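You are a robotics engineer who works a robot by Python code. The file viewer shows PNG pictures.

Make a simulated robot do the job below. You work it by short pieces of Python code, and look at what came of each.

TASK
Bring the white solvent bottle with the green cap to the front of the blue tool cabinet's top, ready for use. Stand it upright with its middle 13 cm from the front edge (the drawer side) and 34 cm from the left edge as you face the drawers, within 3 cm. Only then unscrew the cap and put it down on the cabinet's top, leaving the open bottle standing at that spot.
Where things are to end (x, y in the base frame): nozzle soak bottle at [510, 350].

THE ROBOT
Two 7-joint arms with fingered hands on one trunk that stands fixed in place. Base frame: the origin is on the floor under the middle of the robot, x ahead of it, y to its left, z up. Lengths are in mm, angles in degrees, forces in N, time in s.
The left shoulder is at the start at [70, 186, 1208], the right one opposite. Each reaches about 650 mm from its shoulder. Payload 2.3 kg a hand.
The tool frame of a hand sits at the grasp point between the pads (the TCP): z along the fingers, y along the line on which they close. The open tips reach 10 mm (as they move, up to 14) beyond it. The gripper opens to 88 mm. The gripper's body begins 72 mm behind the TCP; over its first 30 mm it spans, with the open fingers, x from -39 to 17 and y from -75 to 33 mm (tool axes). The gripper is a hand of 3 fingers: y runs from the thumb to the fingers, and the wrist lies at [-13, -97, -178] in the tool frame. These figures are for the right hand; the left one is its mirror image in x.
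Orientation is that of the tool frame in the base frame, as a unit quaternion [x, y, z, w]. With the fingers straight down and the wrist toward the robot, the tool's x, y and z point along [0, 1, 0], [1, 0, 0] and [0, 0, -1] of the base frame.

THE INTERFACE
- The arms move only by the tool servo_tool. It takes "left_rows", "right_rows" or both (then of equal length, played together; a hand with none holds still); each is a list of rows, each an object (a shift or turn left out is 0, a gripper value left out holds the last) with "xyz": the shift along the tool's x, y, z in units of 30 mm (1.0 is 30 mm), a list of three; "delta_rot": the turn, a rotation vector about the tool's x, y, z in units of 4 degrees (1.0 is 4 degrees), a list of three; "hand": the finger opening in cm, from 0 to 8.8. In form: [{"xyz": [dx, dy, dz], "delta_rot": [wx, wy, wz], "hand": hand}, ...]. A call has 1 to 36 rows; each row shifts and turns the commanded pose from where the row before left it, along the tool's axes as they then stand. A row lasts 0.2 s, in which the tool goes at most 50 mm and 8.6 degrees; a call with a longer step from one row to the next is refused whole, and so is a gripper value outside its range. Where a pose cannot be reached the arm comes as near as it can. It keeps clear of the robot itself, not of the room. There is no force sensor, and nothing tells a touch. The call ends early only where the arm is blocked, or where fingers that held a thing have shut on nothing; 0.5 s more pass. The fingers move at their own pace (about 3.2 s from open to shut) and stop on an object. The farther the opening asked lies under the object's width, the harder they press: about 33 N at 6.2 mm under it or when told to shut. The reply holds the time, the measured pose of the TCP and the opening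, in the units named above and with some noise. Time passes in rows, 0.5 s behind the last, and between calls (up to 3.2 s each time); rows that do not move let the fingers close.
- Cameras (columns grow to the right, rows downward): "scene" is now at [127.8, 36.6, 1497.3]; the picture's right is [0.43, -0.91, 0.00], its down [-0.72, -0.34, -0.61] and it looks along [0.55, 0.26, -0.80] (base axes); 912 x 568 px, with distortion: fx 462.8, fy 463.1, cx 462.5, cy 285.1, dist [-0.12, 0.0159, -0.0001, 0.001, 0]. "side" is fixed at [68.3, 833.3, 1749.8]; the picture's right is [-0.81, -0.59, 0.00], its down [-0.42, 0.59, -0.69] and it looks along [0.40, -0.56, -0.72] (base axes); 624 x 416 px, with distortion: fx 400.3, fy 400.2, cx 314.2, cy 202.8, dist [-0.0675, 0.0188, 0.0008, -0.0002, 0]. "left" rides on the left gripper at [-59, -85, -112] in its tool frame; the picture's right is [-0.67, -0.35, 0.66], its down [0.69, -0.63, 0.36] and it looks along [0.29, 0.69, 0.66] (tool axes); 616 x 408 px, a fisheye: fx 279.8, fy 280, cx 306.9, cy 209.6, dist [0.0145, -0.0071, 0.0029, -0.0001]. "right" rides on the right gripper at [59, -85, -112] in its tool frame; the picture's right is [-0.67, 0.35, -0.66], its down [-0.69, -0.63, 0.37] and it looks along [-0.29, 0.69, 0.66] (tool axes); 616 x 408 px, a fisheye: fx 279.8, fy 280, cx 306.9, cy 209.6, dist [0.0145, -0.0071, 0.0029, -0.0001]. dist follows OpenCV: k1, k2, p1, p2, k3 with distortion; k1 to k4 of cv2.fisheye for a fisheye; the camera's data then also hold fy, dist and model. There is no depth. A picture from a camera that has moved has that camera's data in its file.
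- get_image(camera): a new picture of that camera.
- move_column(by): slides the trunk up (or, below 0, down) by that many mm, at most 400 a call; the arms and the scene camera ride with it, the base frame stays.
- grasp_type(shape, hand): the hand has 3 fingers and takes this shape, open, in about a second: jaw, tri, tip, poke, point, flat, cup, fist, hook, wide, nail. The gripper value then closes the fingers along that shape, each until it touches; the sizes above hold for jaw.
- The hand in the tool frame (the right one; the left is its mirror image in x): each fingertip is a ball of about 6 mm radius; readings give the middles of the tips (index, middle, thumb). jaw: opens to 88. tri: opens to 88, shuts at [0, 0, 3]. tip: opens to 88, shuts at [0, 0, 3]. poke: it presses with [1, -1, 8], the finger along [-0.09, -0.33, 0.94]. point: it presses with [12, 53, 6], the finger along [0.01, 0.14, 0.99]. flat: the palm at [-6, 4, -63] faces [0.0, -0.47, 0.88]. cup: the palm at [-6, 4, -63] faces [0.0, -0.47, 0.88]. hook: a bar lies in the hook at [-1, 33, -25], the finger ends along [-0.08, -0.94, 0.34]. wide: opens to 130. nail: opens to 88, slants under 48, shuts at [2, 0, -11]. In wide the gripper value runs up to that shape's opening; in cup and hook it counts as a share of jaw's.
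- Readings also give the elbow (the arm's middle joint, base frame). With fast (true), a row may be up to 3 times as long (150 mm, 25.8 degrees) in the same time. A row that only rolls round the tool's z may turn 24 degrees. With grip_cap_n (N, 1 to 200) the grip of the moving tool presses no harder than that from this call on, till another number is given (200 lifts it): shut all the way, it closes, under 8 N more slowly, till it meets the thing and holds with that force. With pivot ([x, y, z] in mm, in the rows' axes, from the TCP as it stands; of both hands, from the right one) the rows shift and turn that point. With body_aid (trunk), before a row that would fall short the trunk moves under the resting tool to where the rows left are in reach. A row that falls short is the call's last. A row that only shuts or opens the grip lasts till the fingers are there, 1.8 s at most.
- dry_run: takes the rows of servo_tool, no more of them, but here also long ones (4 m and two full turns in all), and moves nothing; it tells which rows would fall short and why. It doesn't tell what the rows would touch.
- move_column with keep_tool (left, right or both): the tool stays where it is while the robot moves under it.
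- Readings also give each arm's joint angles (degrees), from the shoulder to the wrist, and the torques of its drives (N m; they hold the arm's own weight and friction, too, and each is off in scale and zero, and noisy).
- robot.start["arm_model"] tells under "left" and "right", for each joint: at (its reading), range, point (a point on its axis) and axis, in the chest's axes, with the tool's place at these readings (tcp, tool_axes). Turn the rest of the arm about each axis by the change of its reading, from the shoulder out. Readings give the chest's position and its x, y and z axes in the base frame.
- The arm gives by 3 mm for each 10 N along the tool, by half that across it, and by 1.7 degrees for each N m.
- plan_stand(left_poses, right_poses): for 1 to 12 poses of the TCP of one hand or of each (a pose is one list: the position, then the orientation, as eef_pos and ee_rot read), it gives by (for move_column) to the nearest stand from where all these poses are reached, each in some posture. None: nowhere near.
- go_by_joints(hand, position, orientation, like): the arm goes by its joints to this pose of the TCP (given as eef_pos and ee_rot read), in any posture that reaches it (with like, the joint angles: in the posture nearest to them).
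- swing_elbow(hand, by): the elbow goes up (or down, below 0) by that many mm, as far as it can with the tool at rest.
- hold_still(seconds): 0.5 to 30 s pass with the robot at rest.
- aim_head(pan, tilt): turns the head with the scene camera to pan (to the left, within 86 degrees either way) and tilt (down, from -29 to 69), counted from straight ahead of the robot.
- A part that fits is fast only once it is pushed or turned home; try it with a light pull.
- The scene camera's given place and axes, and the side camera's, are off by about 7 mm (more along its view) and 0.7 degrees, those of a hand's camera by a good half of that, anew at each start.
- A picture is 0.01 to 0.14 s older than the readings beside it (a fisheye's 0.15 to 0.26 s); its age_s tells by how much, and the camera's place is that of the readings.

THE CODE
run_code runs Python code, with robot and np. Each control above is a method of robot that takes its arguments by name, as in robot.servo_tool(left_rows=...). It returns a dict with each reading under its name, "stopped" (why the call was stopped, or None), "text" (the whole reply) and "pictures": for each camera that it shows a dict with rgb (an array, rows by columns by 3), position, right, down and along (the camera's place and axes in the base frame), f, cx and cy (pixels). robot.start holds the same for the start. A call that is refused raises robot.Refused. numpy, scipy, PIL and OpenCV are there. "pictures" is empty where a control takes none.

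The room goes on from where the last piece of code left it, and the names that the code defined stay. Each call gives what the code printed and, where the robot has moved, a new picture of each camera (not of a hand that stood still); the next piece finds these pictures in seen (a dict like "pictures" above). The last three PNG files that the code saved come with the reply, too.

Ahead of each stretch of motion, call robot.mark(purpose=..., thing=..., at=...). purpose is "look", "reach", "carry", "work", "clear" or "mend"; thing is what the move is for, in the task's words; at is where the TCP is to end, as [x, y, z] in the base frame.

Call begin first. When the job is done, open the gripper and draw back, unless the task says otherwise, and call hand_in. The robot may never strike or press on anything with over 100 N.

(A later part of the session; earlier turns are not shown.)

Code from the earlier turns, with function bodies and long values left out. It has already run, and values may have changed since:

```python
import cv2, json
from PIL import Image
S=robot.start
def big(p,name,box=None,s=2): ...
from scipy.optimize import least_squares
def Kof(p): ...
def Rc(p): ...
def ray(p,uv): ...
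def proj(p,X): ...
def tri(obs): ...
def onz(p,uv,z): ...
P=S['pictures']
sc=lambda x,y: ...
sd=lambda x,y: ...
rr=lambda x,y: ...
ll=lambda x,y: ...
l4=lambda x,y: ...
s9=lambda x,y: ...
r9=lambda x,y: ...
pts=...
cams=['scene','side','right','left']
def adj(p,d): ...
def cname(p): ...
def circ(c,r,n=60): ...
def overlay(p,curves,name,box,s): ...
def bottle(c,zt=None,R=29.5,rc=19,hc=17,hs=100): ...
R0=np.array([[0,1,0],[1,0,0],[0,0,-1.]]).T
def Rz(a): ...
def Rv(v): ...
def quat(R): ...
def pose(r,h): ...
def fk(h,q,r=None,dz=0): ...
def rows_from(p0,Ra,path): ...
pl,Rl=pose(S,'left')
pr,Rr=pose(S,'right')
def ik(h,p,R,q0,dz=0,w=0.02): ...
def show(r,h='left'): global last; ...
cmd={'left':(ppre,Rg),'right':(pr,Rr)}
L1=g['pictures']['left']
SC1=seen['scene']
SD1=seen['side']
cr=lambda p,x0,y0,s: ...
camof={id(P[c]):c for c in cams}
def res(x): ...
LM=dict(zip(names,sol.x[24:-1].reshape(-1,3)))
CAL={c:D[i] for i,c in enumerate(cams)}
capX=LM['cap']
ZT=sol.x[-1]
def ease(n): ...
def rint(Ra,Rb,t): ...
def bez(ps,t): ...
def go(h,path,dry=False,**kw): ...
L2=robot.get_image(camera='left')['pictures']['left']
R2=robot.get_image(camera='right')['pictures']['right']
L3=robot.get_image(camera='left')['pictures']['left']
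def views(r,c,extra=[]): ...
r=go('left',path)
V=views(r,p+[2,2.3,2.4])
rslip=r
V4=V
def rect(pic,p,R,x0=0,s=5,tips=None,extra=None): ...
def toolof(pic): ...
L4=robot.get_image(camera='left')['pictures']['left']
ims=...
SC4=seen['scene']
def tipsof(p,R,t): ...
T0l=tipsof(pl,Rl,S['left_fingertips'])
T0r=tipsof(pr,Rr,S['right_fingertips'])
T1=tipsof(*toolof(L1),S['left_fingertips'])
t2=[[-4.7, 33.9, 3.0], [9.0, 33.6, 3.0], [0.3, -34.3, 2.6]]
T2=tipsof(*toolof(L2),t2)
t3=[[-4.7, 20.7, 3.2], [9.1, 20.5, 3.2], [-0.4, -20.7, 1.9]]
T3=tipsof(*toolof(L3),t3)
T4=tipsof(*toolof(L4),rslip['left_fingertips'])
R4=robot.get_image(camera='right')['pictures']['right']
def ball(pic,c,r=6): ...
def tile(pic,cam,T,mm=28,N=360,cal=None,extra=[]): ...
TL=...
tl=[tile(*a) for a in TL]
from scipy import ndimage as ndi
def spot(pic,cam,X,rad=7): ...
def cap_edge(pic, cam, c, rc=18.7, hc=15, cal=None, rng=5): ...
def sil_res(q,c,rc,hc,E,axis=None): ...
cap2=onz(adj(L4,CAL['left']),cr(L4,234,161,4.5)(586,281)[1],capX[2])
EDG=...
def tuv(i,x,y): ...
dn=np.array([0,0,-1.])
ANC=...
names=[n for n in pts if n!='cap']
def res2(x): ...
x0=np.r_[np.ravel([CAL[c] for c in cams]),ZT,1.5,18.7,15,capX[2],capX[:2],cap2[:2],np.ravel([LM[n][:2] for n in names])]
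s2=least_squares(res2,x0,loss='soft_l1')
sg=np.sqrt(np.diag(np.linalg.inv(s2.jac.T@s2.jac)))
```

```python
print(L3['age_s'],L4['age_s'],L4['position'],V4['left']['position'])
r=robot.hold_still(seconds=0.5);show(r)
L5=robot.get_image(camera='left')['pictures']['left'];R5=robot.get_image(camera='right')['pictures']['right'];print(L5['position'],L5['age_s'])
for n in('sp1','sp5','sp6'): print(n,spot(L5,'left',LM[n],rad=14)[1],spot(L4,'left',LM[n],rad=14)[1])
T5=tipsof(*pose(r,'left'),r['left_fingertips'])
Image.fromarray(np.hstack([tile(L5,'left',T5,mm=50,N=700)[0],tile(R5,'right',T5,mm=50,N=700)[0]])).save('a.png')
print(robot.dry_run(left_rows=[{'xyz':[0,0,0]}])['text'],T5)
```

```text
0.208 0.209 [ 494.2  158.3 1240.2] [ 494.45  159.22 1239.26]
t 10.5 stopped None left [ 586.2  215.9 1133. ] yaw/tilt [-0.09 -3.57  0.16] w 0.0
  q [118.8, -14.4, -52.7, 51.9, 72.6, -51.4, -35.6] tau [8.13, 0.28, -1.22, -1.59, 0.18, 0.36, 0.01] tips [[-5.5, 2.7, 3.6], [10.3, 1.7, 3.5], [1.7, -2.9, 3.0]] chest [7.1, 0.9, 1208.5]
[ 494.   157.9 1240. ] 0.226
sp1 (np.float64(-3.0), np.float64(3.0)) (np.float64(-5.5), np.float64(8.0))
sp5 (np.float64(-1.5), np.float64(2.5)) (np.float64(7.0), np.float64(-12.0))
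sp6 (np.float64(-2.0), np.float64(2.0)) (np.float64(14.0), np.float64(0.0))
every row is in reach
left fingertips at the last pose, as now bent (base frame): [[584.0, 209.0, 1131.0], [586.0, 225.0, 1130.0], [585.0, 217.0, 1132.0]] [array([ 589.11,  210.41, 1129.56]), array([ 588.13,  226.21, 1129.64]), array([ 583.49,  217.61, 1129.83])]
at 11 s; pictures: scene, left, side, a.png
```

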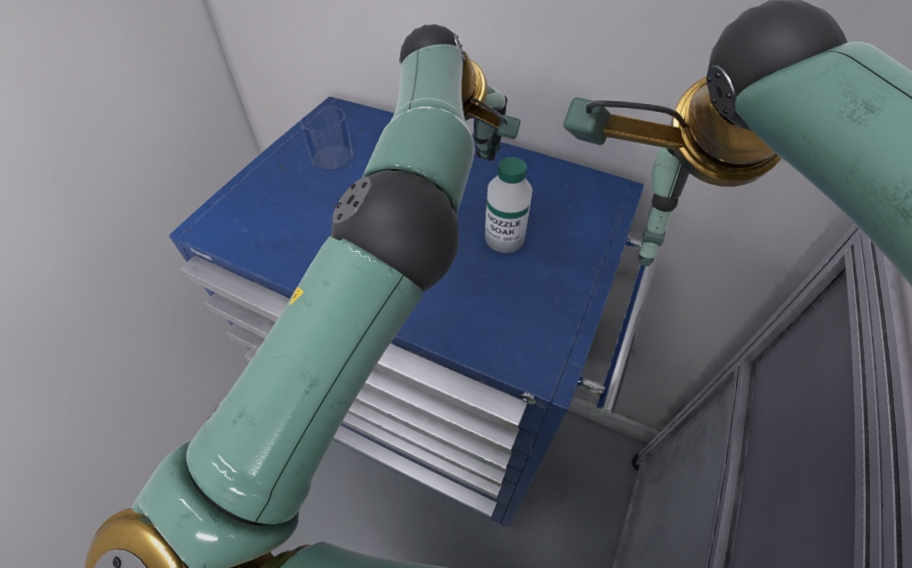

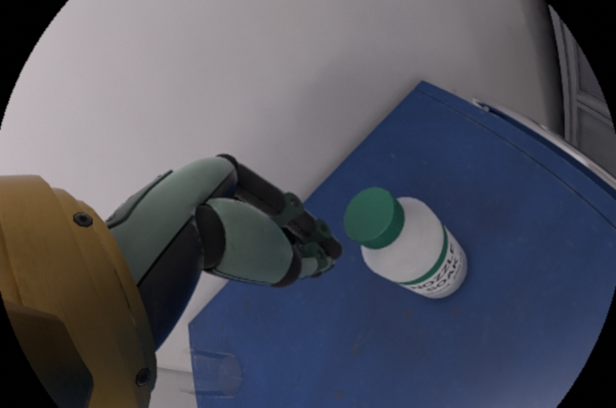

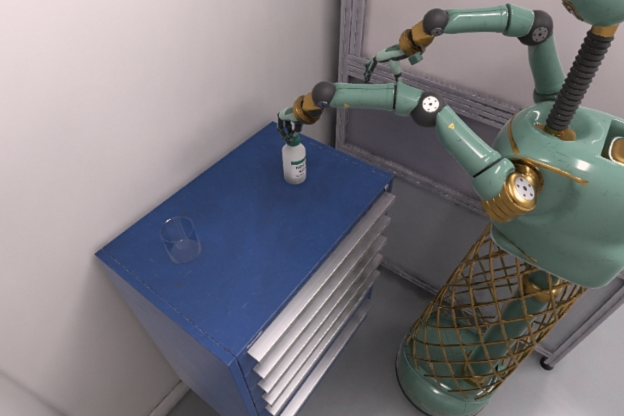

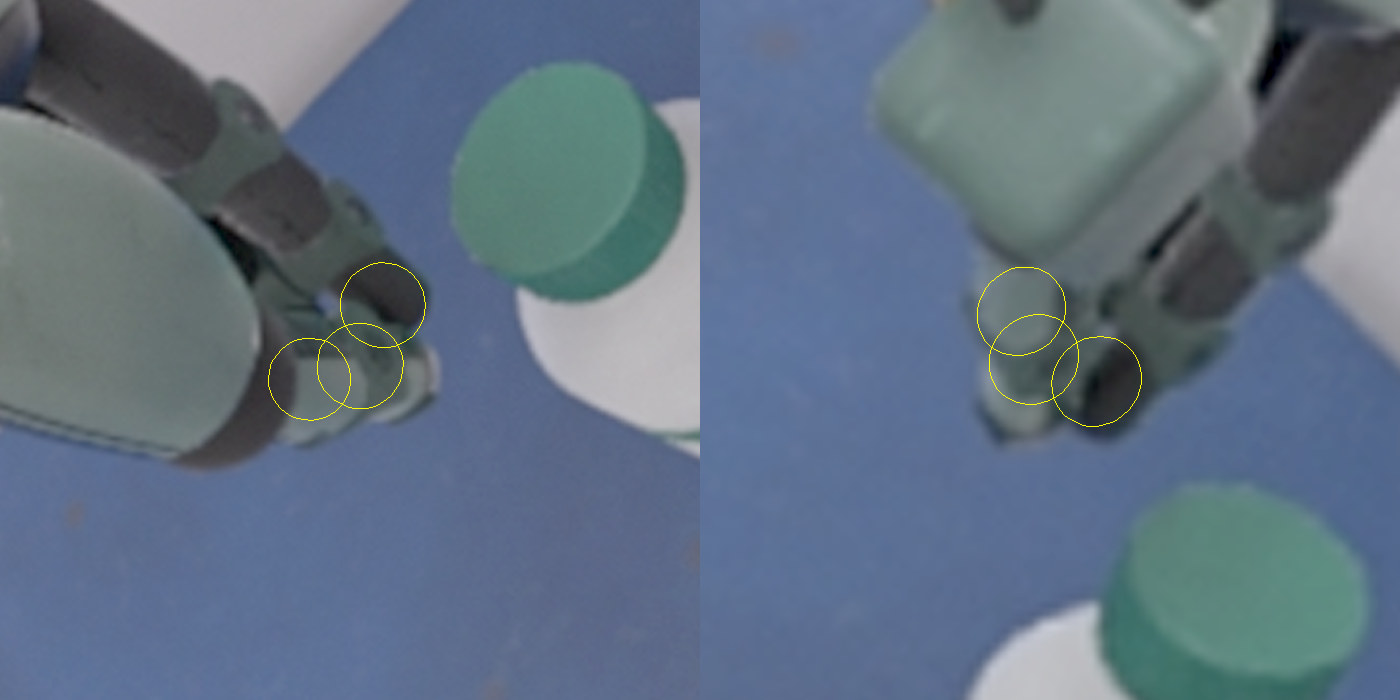

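```python
SC5=seen['scene'];SD5=seen['side']
for pic,c in((L5,'left'),(R5,'right'),(SC5,'scene'),(SD5,'side')): camof[id(pic)]=c
for n in('sp5','sp6'): pts[n]=[o for o in pts[n] if o[0] is not L4]
pts['sp1']=pts['sp1'][:4]
cap2=np.array([607,183.5,capX[2]])
EDG=EDG[:6]+[(pic,1,cap_edge(pic,camof[id(pic)],cap2,rng=3.5)) for pic in(R5,SC5)]
print([len(e[2]) for e in EDG])
s2=least_squares(res2,s2.x,loss='soft_l1');sg=np.sqrt(np.diag(np.linalg.inv(s2.jac.T@s2.jac)))
print(s2.cost,'\n',s2.x[:24].reshape(4,6),'\nzt,e,rc,hc,cz,cap0,cap1',s2.x[24:33],sg[24:33]);print(dict(zip(names,s2.x[33:].reshape(-1,2))))
CAL={c:s2.x[6*i:6*i+6] for i,c in enumerate(cams)};ZT=s2.x[24];CZ=s2.x[28];cap2=np.r_[s2.x[31:33],CZ]
LM={n:np.r_[v,ZT] for n,v in zip(names,s2.x[33:].reshape(-1,2))}
for n in('sp1','sp5','sp6'): print(n,spot(L5,'left',LM[n],rad=10)[1])
def model(c): return bottle(c,zt=c[2]-(CZ-ZT),R=31,rc=19,hc=15,hs=103)
Image.fromarray(np.hstack([tile(pic,camof[id(pic)],[cap2-[0,0,60]],mm=80,N=600,extra=model(cap2))[0] for pic in(L5,R5,SC5)])).save('a.png')
```

```text
[88, 87, 87, 80, 91, 48, 87, 88]
21.149743326767506 
 [[ 0.32  1.8   2.87  0.23  0.37 -0.19]
 [ 0.34  0.26  0.35 -0.17 -0.14  0.2 ]
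 [ 0.67 -1.26 -3.27 -0.05  0.2   0.5 ]
 [-1.51  0.95  0.9  -0.04  0.06 -0.07]] 
zt,e,rc,hc,cz,cap0,cap1 [ 966.1     2.04   18.52   15.38 1107.62  612.29  188.53  608.37  184.76] [1.77 1.25 0.21 0.58 1.56 0.9  0.51 1.03 0.63]
{'br': array([839.88,   9.18]), 'fr': array([382.13,  10.07]), 'bl': array([843.49, 687.17]), 'fl': array([383.3 , 688.19]), 'sp1': array([557.62, 353.74]), 'sp2': array([763.2 , 464.57]), 'sp3': array([601.7, 621.1]), 'sp5': array([591.45, 237.04]), 'sp6': array([561.63, 195.88])}
sp1 (np.float64(-3.0), np.float64(2.5))
sp5 (np.float64(-1.5), np.float64(2.0))
sp6 (np.float64(-1.5), np.float64(1.5))
at 11 s; pictures: a.png
```

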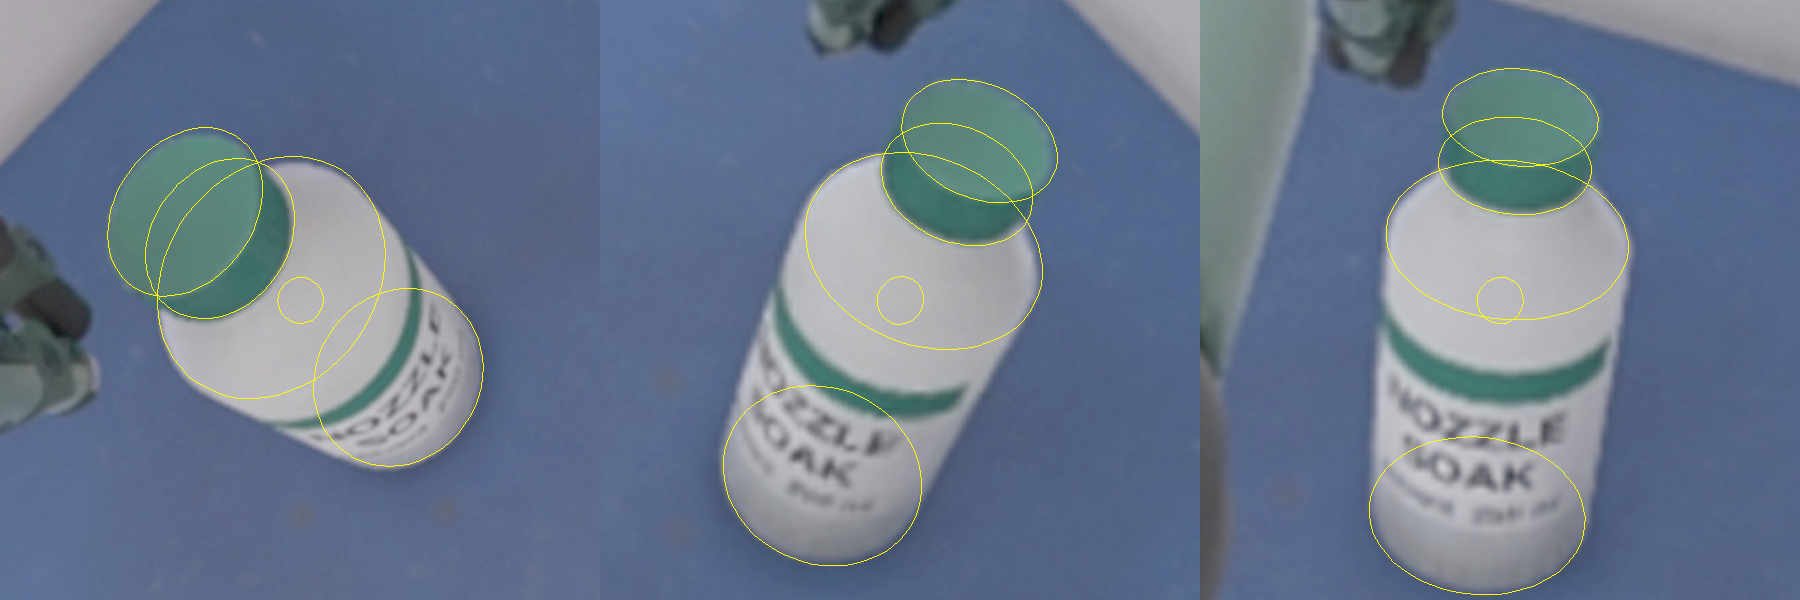

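```python
cmd['left']=pose(r,'left');p0,Ra=cmd['left']
Rb=R0@Rv([-2,0,0]);pb=np.array([607.3,183.8,1062.]);pa=np.array([606,184,1126.])
path=[(bez([p0,[603,187,1135],pa],t),Ra,8.2) for t in np.sin(np.arange(1,11)/10*np.pi/2)**1.5]
path+=[(pa+(pb-pa)*t,rint(Ra,Rb,t),8.2) for t in ease(10)]
go('left',path,dry=True)
robot.mark(purpose='mend',thing='white solvent bottle with the green cap',at=[608,184,1062])
r=go('left',path)
def views(r,c,extra=[],mm=85,dz=45,cs=('left','right','side','scene')):
    T=tipsof(*pose(r,'left'),r['left_fingertips']);out={};ims=[]
    for cam in cs:
        pic=robot.get_image(camera=cam)['pictures'][cam];out[cam]=pic;q=adj(pic,CAL[cam])
        im,M=tile(pic,cam,[np.array(c)-[0,0,dz]],mm=mm,N=720,extra=model(c)+[ball(q,t) for t in T]+extra);ims.append(im);out[cam+'M']=M
    Image.fromarray(np.vstack([np.hstack(ims[:2]),np.hstack(ims[2:])])).save('a.png');return out
def tile(pic,cam,T,mm=28,N=360,cal=None,extra=[],gam=.7):
    q=adj(pic,(cal or CAL)[cam]);c=np.mean(T,0);uv=proj(q,c)[0];hw=mm*q['f']/np.linalg.norm(c-q['position']);s=N/2/hw
    M=np.array([[s,0,N/2-s*uv[0]],[0,s,N/2-s*uv[1]]]);im=cv2.warpAffine(pic['rgb'],M,(N,N),flags=cv2.INTER_CUBIC);im=(255*(im/255.)**gam).astype(np.uint8)
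    for C in extra: cv2.polylines(im,[np.round(proj(q,C)*s+M[:,2]).astype(np.int32)],False,(255,255,0),1)
    return im,M
V=views(r,cap2)
```

```text
every row is in reach
left fingertips at the last pose, as now bent (base frame): [[606.0, 177.0, 1060.0], [607.0, 193.0, 1059.0], [607.0, 185.0, 1061.0]]
t 15.4 stopped None left [ 608.1  186.1 1060.8] yaw/tilt [-0.   -2.19  0.24] w 84.5
  q [106.1, -14.0, -51.3, 40.4, 69.5, -44.4, -26.0] tau [8.73, -0.22, -1.04, -1.35, 0.12, 0.43, 0.02] tips [[-4.6, 46.8, 3.3], [8.7, 46.4, 3.8], [-0.5, -48.3, 2.2]] chest [7.3, 1.0, 1208.5]
  cmd [ 607.3  183.8 1062. ]
["left joints allow a turn about the tool's z of: [10.0, -30.0]"]
at 15 s; pictures: scene, left, side, a.png
```

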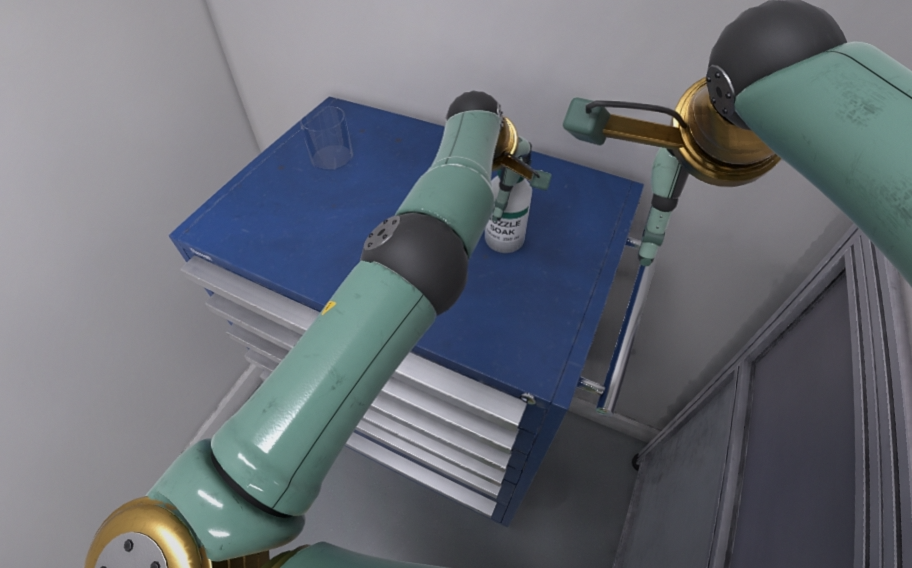

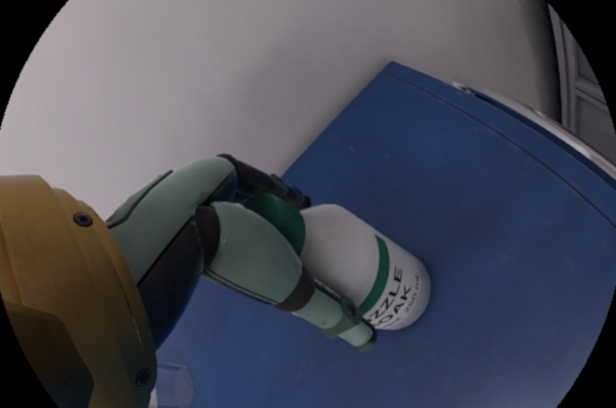

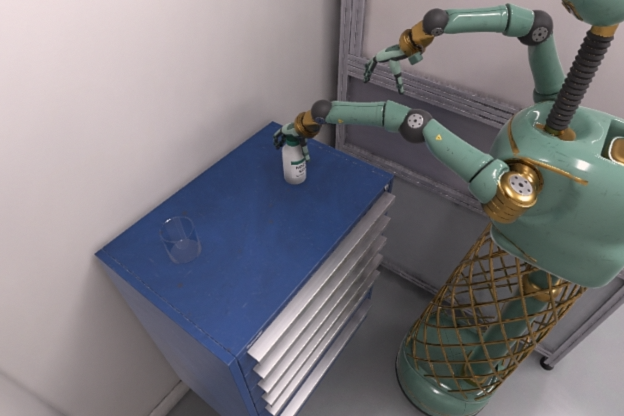

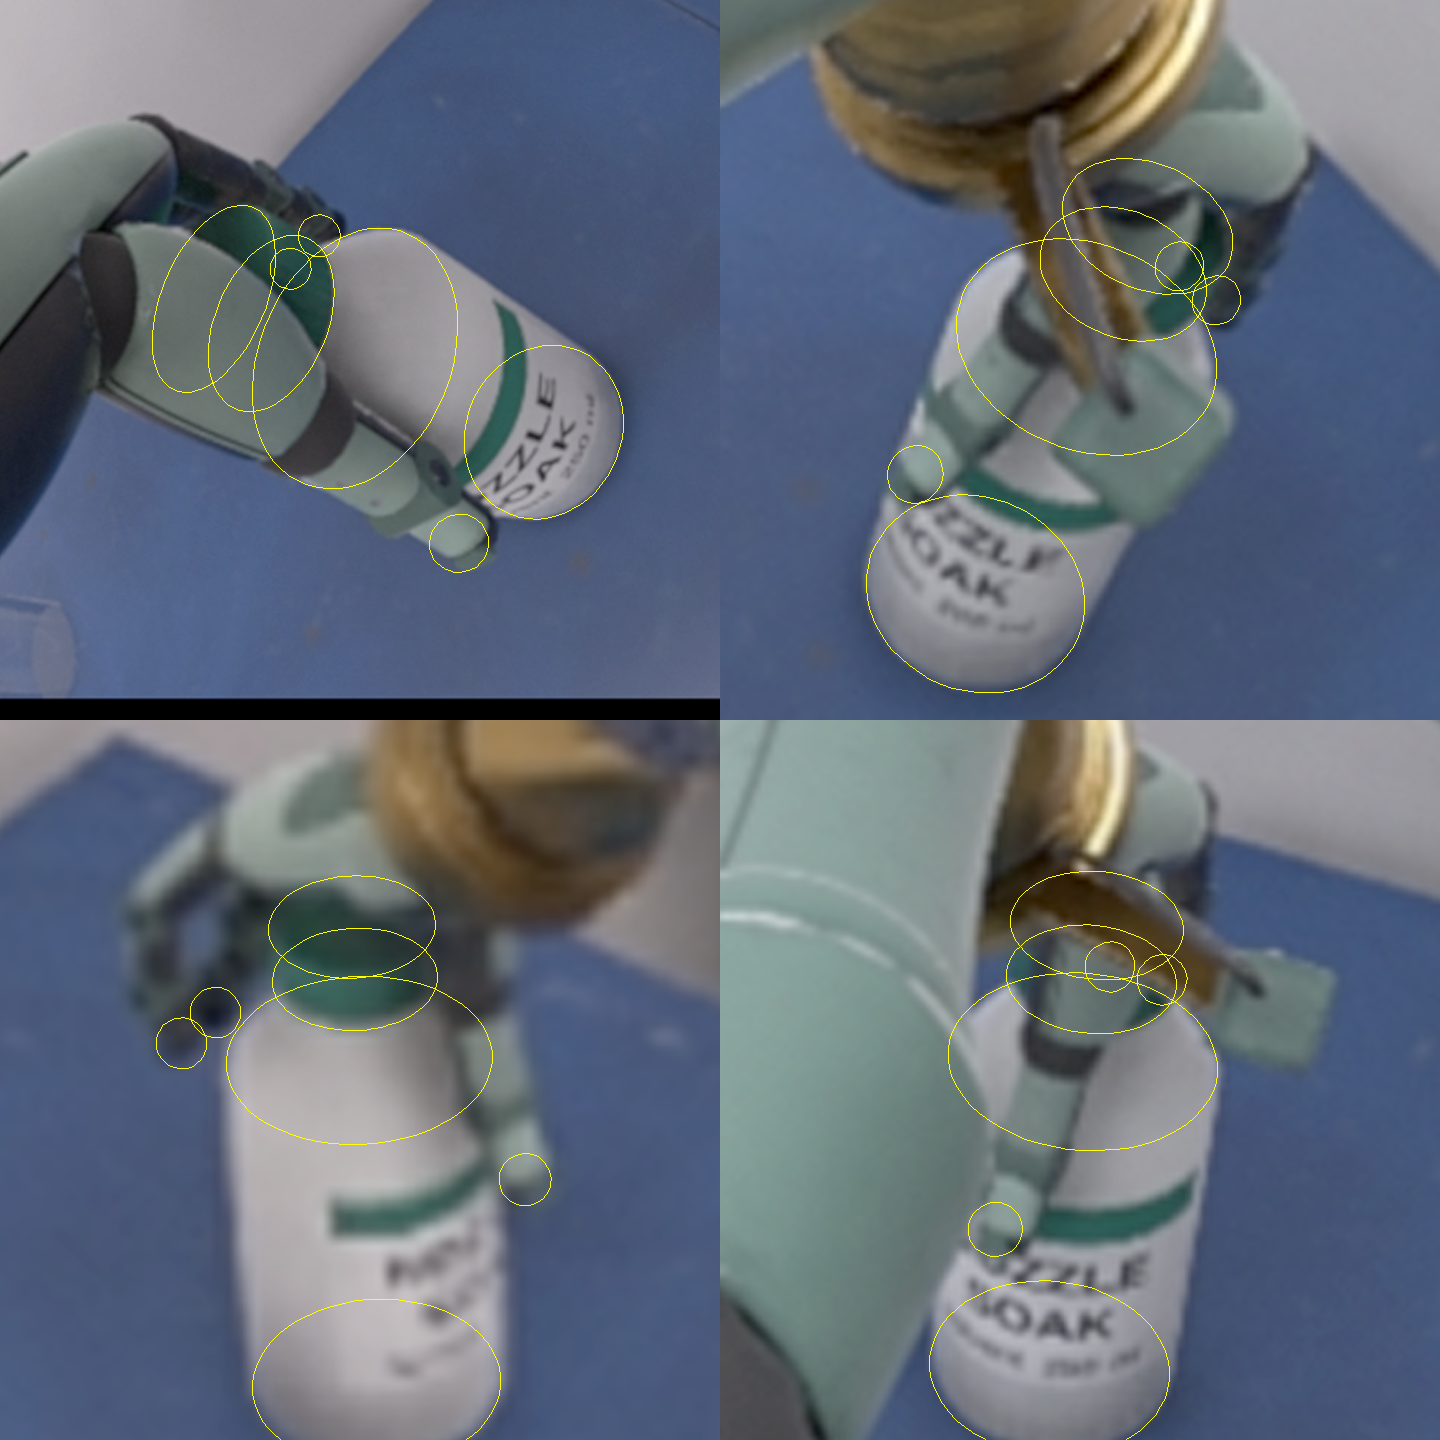

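```python
pb2=pb+[0,-2.2,0]
r=go('left',[(pb2,Rb,7.6),(pb2,Rb,7.0),(pb2,Rb,0.0)],grip_cap_n=16)
V=views(r,cap2)
```

```text
t 17.9 stopped None left [ 609.1  182.8 1061.6] yaw/tilt [-0.   -2.11  0.16] w 55.7
  q [106.0, -14.2, -51.4, 40.3, 69.3, -44.4, -25.5] tau [9.07, 0.09, -1.1, -1.88, 0.07, 0.32, 0.06] tips [[-4.6, 30.5, 2.0], [9.0, 31.6, 3.0], [0.1, -35.6, 3.8]] chest [7.3, 0.4, 1206.9]
  cmd [ 607.3  181.6 1062. ]
["left joints allow a turn about the tool's z of: [10.0, -30.0]"]
at 18 s; pictures: scene, left, side, a.png
```

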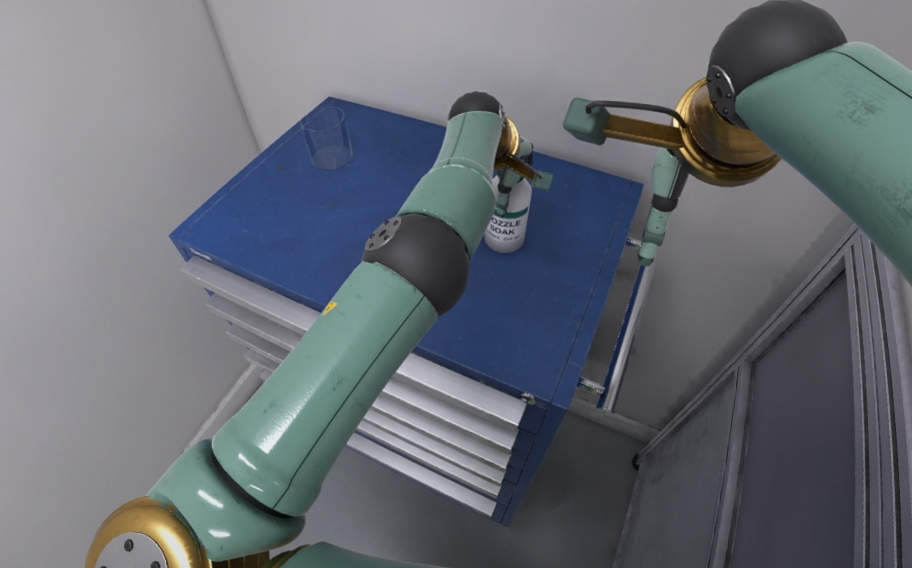

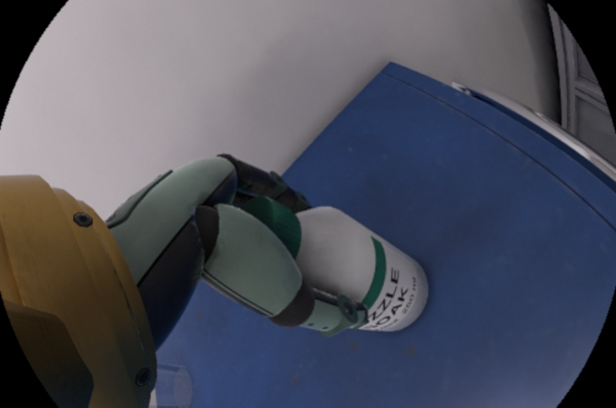

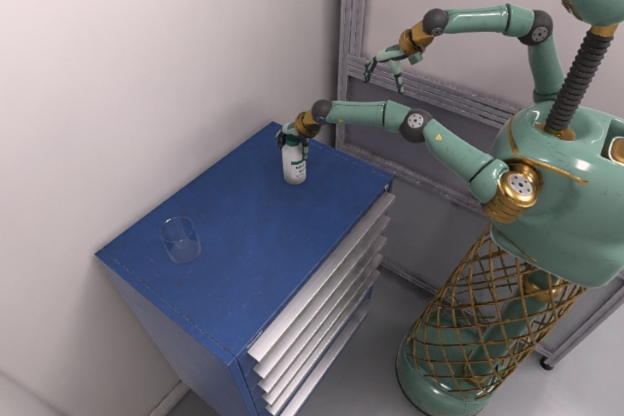

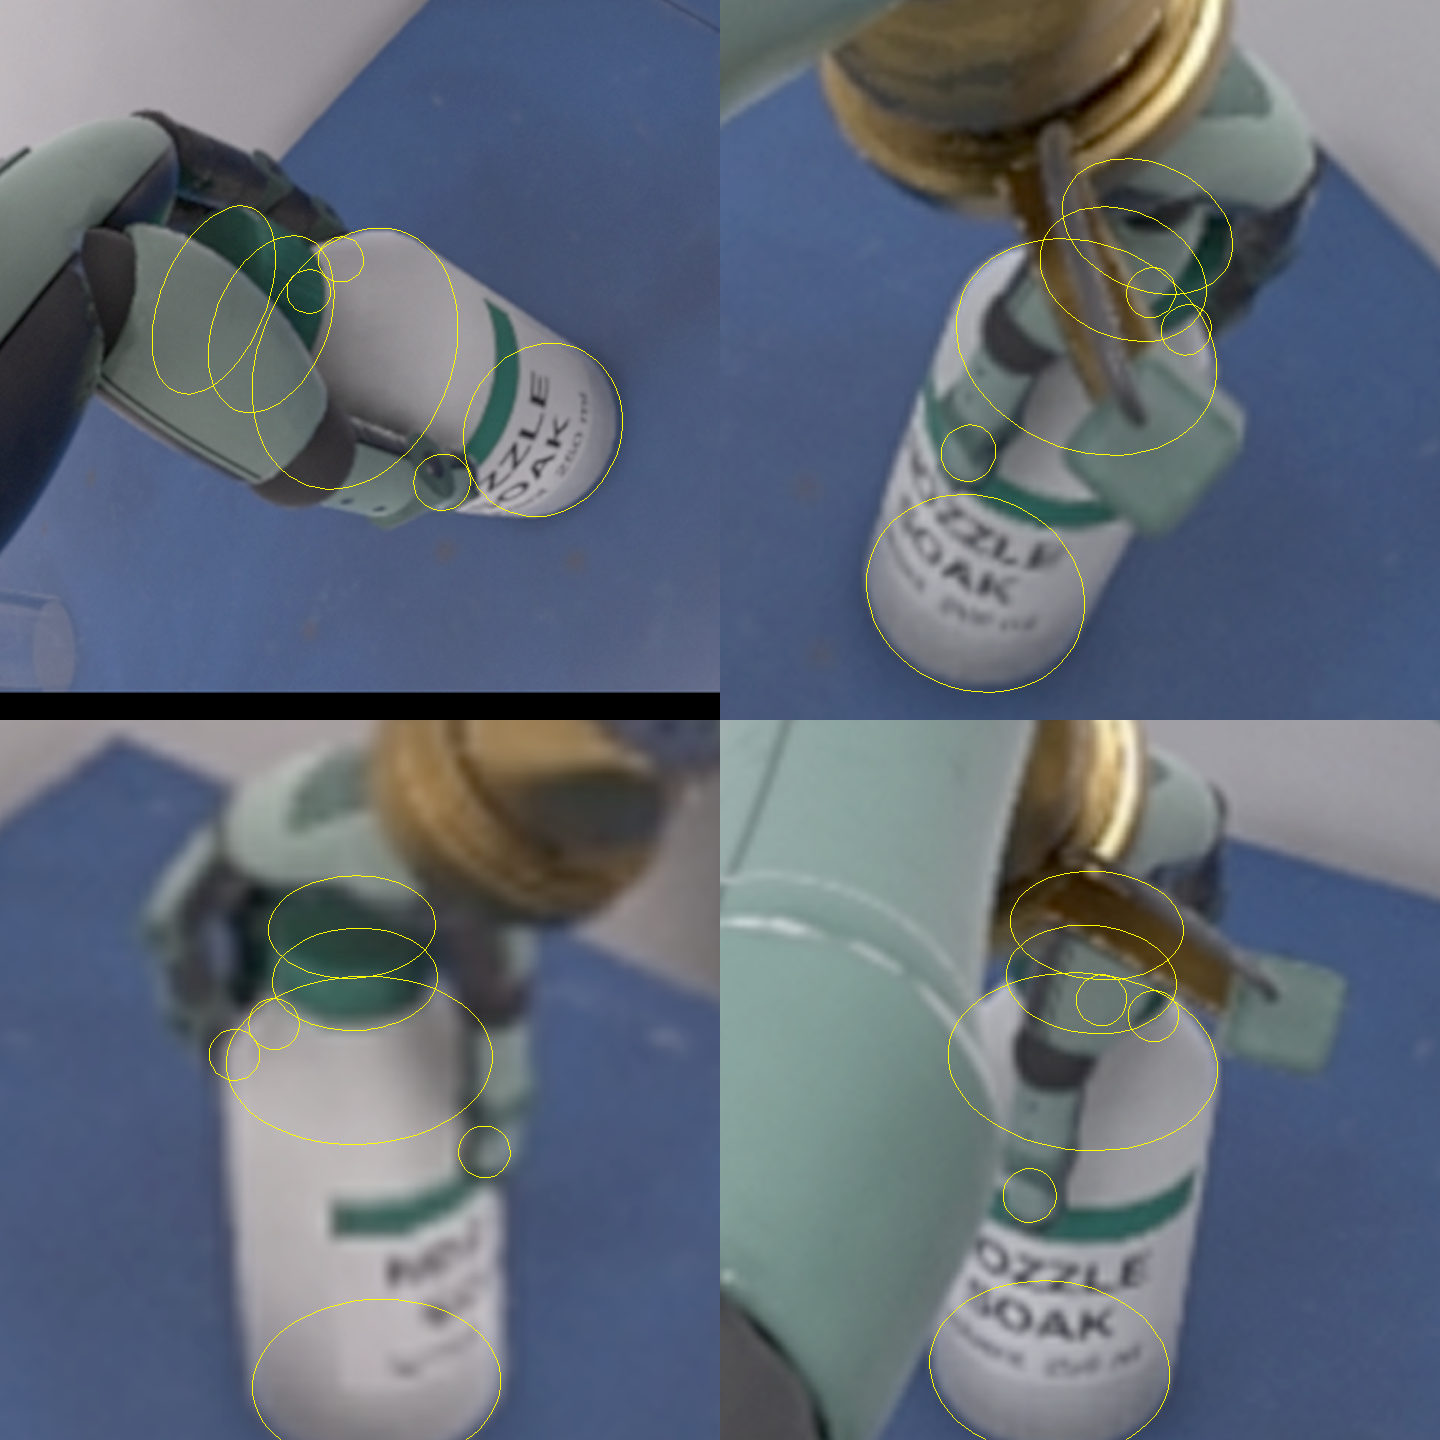

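```python
grip0=pose(r,'left');capT=grip0[1].T@(cap2-grip0[0]);print(capT);Vg=V
robot.mark(purpose='carry',thing='white solvent bottle with the green cap',at=[506,340,1061])
pup=pb2+[-2,0,12]
r=go('left',[(pb2+(pup-pb2)*t,Rb) for t in ease(4)],grip_cap_n=20)
p,R=pose(r,'left');V=views(r,p+R@capT,dz=70,mm=95)
```

```text
[  2.09   0.96 -46.01]
t 19.1 stopped None left [ 607.2  183.8 1073.5] yaw/tilt [-0.   -2.11  0.16] w 55.4
  q [107.8, -14.4, -51.5, 40.8, 68.7, -45.9, -25.3] tau [8.82, 0.11, -1.15, -1.99, 0.19, 0.61, 0.05] tips [[-4.6, 30.5, 2.0], [9.9, 31.0, 3.4], [0.1, -35.6, 3.8]] chest [7.5, 0.6, 1206.9]
  cmd [ 605.3  181.6 1074. ]
["left joints allow a turn about the tool's z of: [20.0, -30.0]"]
at 19 s; pictures: scene, left, side, a.png
```

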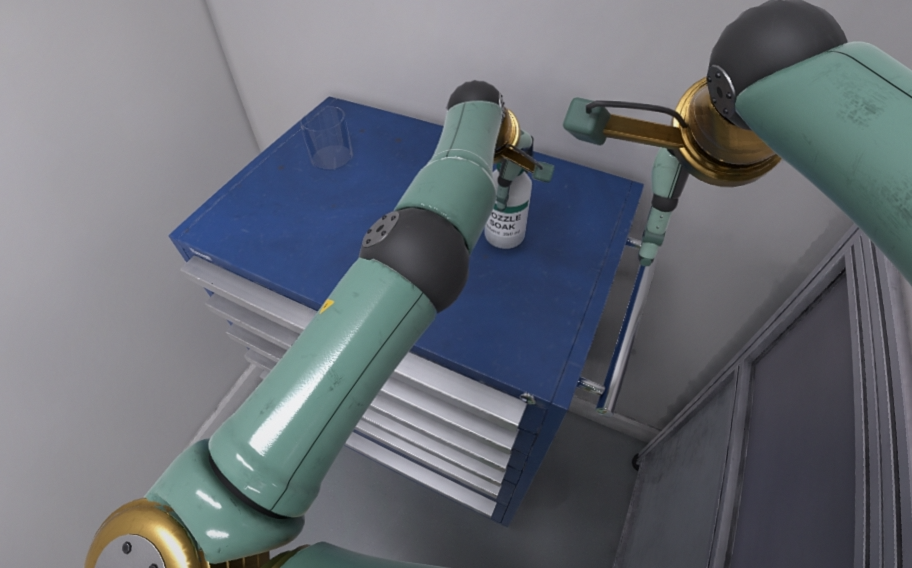

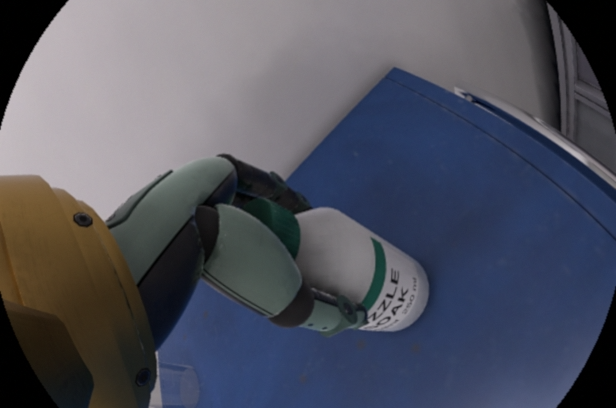

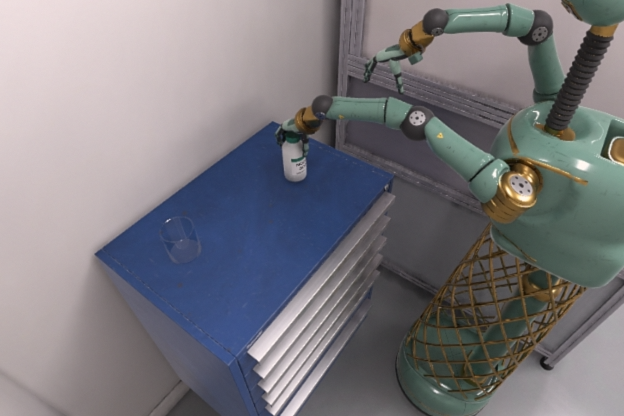

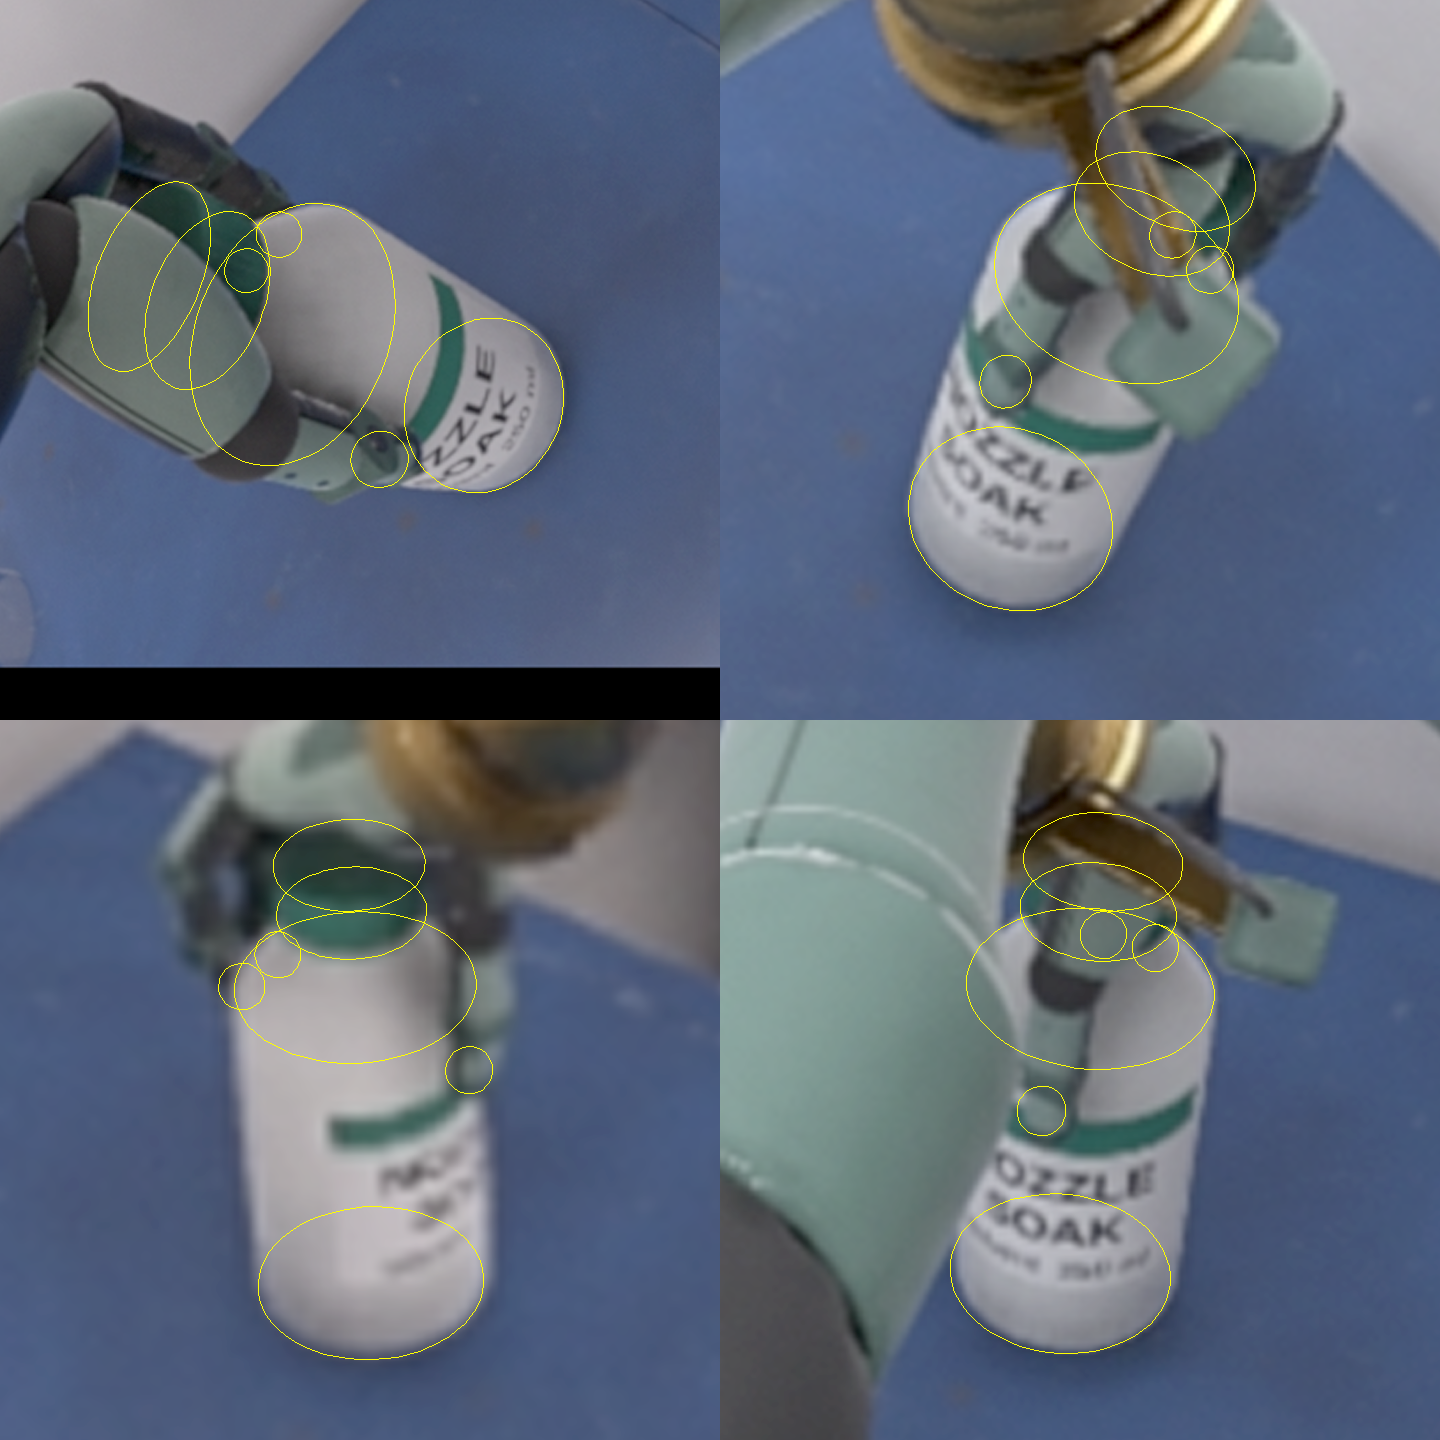

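```python
goal=np.array([505.5,339.5,grip0[0][2]]);pt=goal+[0,-1.5,6]
path=[(bez([pup,pup+[-15,15,16],pt+[12,-18,20],pt],t),Rb) for t in ease(16)]
r=go('left',path)
if r['stopped'] is None and r['left_width']>52:
    p,R=pose(r,'left');pd=pt+(goal-p)+[0,0,-0.8]
    r=go('left',[(pt+(pd-pt)*t,Rb) for t in ease(4)])
p,R=pose(r,'left');cap3=p+R@capT;print(cap3);cap3[2]=CZ;V=views(r,cap3,dz=70,mm=95)
```

```text
t 23.4 stopped None left [ 503.7  337.8 1067.6] yaw/tilt [-0.   -2.03  0.08] w 55.9
  q [126.4, 0.3, -44.7, 81.5, 85.7, -44.6, -81.4] tau [7.73, -1.92, -1.16, -2.07, 0.31, 0.02, 0.03] tips [[-4.6, 30.5, 2.0], [9.3, 31.5, 3.1], [0.1, -35.6, 3.8]] chest [7.4, 2.8, 1207.9]
  cmd [ 505.5  338.  1067.6]
["left joints allow a turn about the tool's z of: [40.0, -100.0]"]
t 24.4 stopped None left [ 503.8  338.5 1061.3] yaw/tilt [-0.   -2.03  0.08] w 53.6
  q [125.6, 0.9, -44.1, 81.1, 86.2, -44.0, -82.1] tau [6.58, -0.88, -1.02, -2.21, 0.34, 0.04, 0.01] tips [[-4.6, 30.5, 2.0], [9.3, 31.5, 3.1], [-0.9, -35.7, 3.3]] chest [7.2, 2.7, 1207.9]
  cmd [ 507.3  339.7 1060.8]
["left joints allow a turn about the tool's z of: [40.0, -100.0]"]
[ 503.13  340.53 1107.31]
at 24 s; pictures: scene, left, side, a.png
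```

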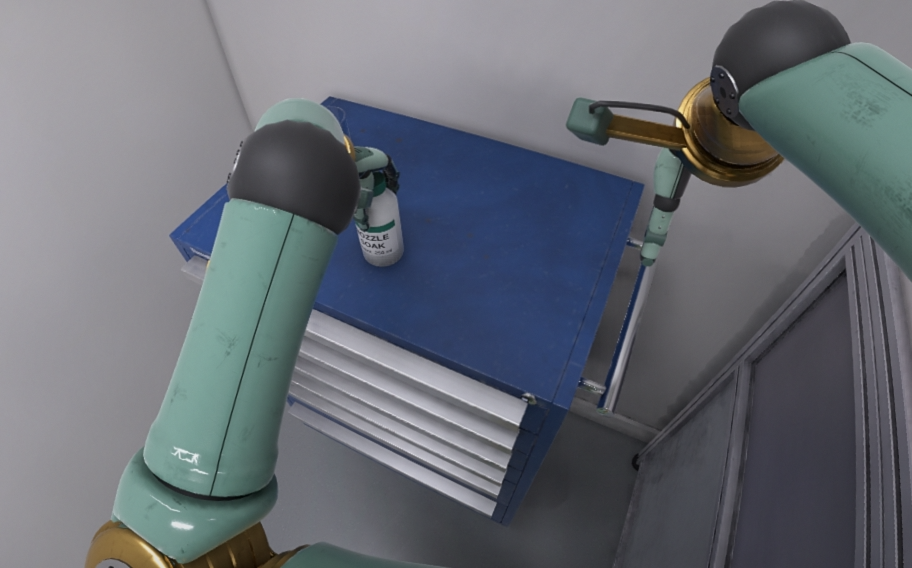

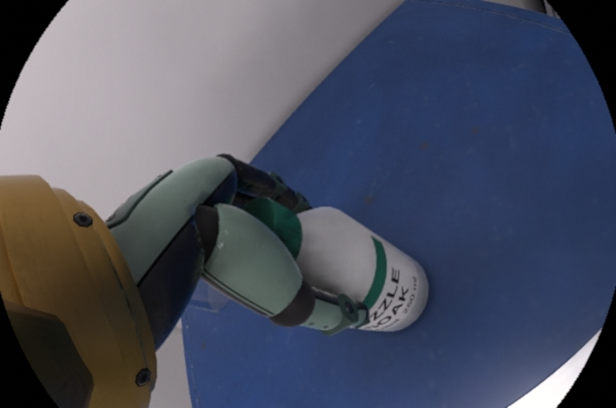

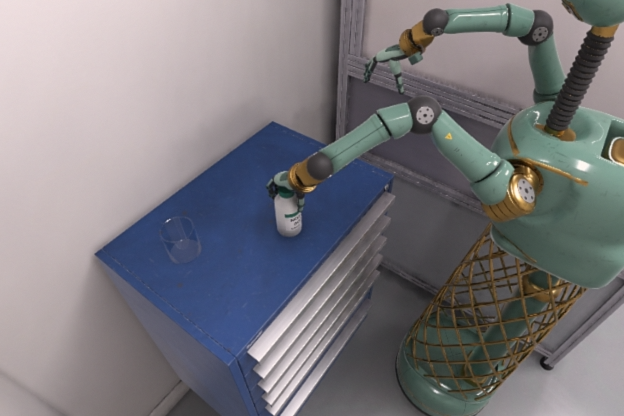

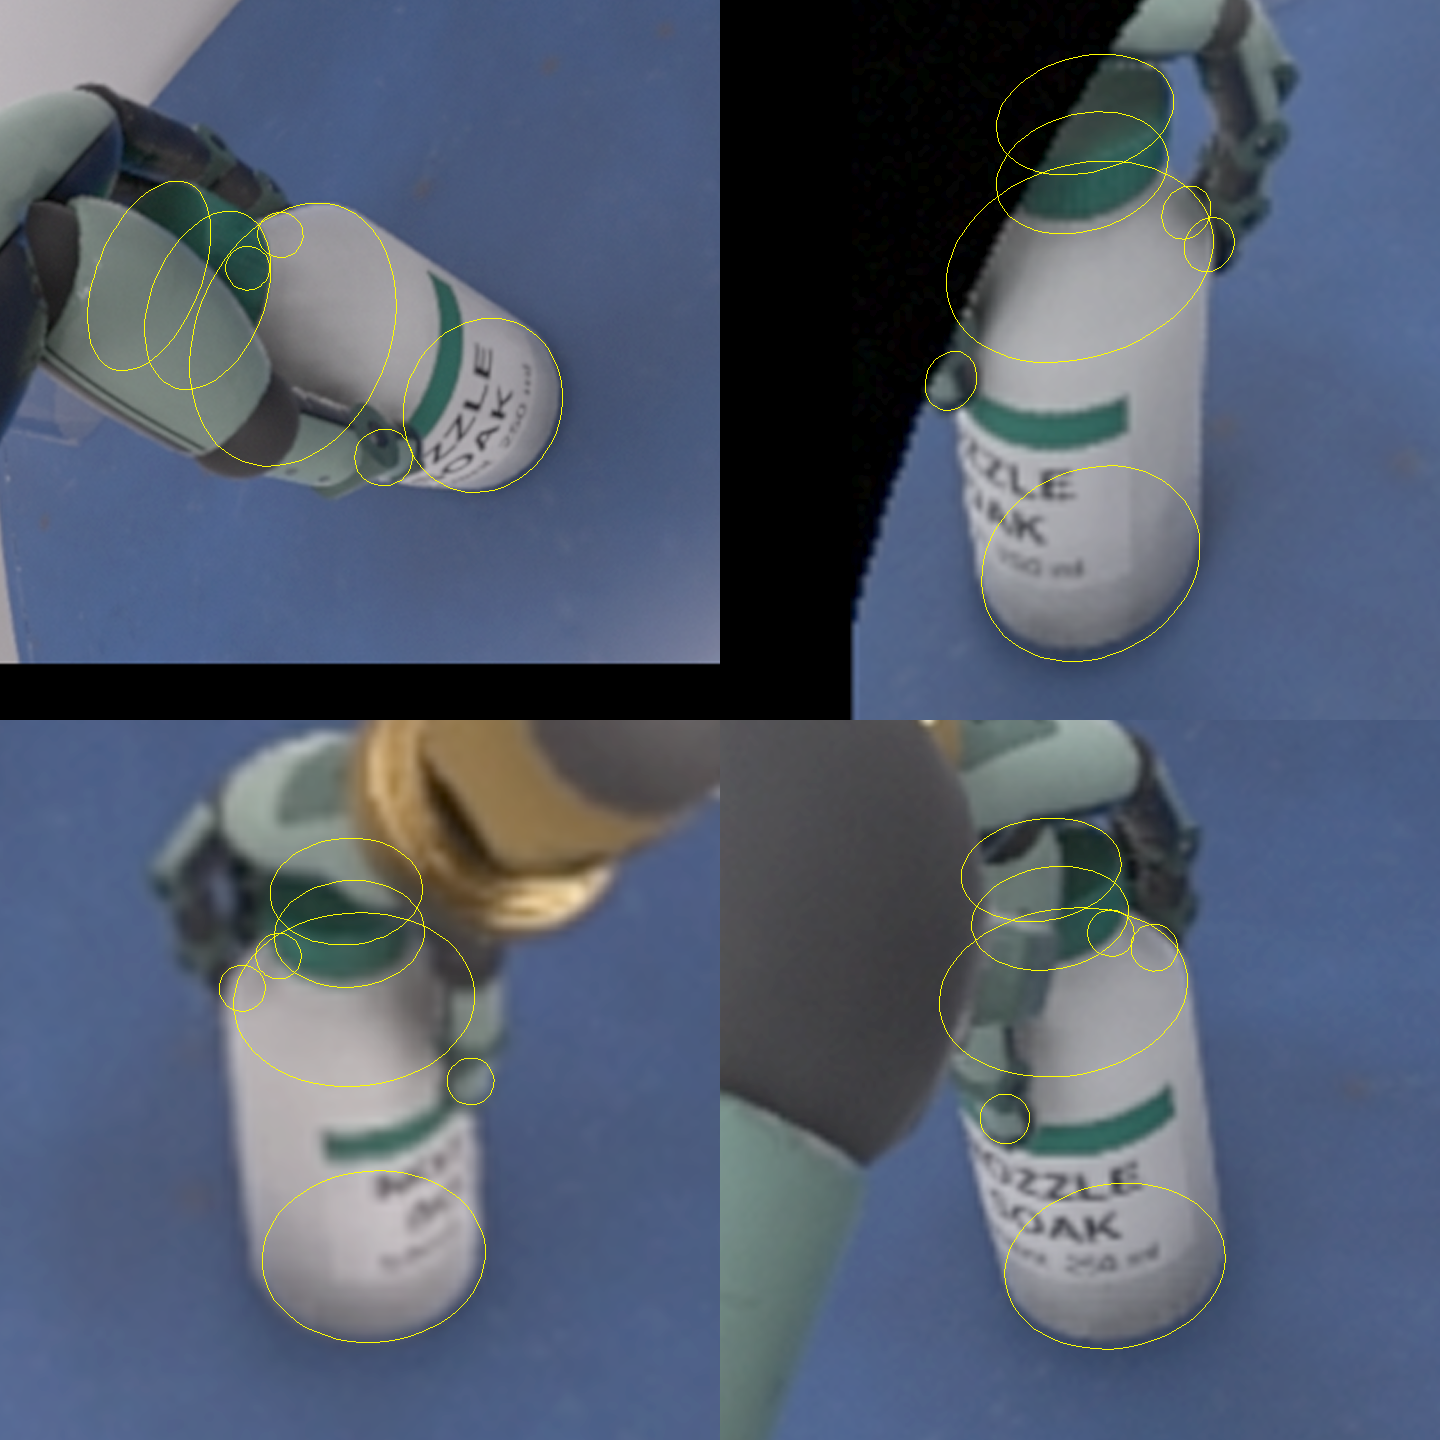

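```python
pc=cmd['left'][0].copy();off=pc-pose(r,'left')[0];print(off)
robot.mark(purpose='clear',thing='white solvent bottle with the green cap',at=[504,339,1060])
pc1=pc+[0,0,-0.8]
r=go('left',[(pc1,Rb),(pc1,Rb,7.6)])
off=cmd['left'][0]-pose(r,'left')[0];print(off)
def cappose(c,yaw,z,ct=(1.0,0.0)):
    R=Rz(yaw)@R0; return np.array([c[0],c[1],z])-R@np.array([ct[0],ct[1],0]),R
robot.mark(purpose='reach',thing='green cap',at=[504,340,1102])
pe,Re=cappose(cap3,-25,1102.0);pe=pe+[2,0.5,0]
path=[(pc1+(pe-pc1)*t,rint(Rb,Re,t),7.6 if t<.6 else 5.6) for t in ease(8)]
r=go('left',path)
V=views(r,cap3,dz=45,mm=85)
```

```text
[ 3.5  1.2 -0.5]
t 25.7 stopped None left [ 504.5  338.3 1059.8] yaw/tilt [-0.   -2.03  0.08] w 77.2
  q [125.5, 1.0, -43.9, 81.3, 86.5, -43.8, -82.6] tau [6.77, -1.77, -1.07, -1.93, 0.19, -0.01, 0.06] tips [[-4.7, 44.0, 3.0], [8.3, 43.8, 3.6], [-0.7, -45.4, 3.4]] chest [4.6, 1.8, 1207.2]
  cmd [ 507.3  339.7 1060. ]
["left joints allow a turn about the tool's z of: [40.0, -100.0]"]
[2.8 1.4 0.2]
t 27.8 stopped None left [ 502.9  339.2 1102. ] yaw/tilt [-24.91   0.03   0.16] w 50.4
  q [125.1, 10.9, -45.5, 59.2, 70.4, -66.0, -85.2] tau [6.67, -2.02, -0.61, -1.71, 0.34, 0.06, 0.02] tips [[-3.9, 30.3, 3.2], [8.7, 31.9, 2.9], [-0.6, -30.4, 3.0]] chest [4.8, 2.1, 1207.2]
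  cmd [ 504.71  340.12 1102.  ]
["left joints allow a turn about the tool's z of: [10.0, -120.0]"]
at 28 s; pictures: scene, left, side, a.png
```

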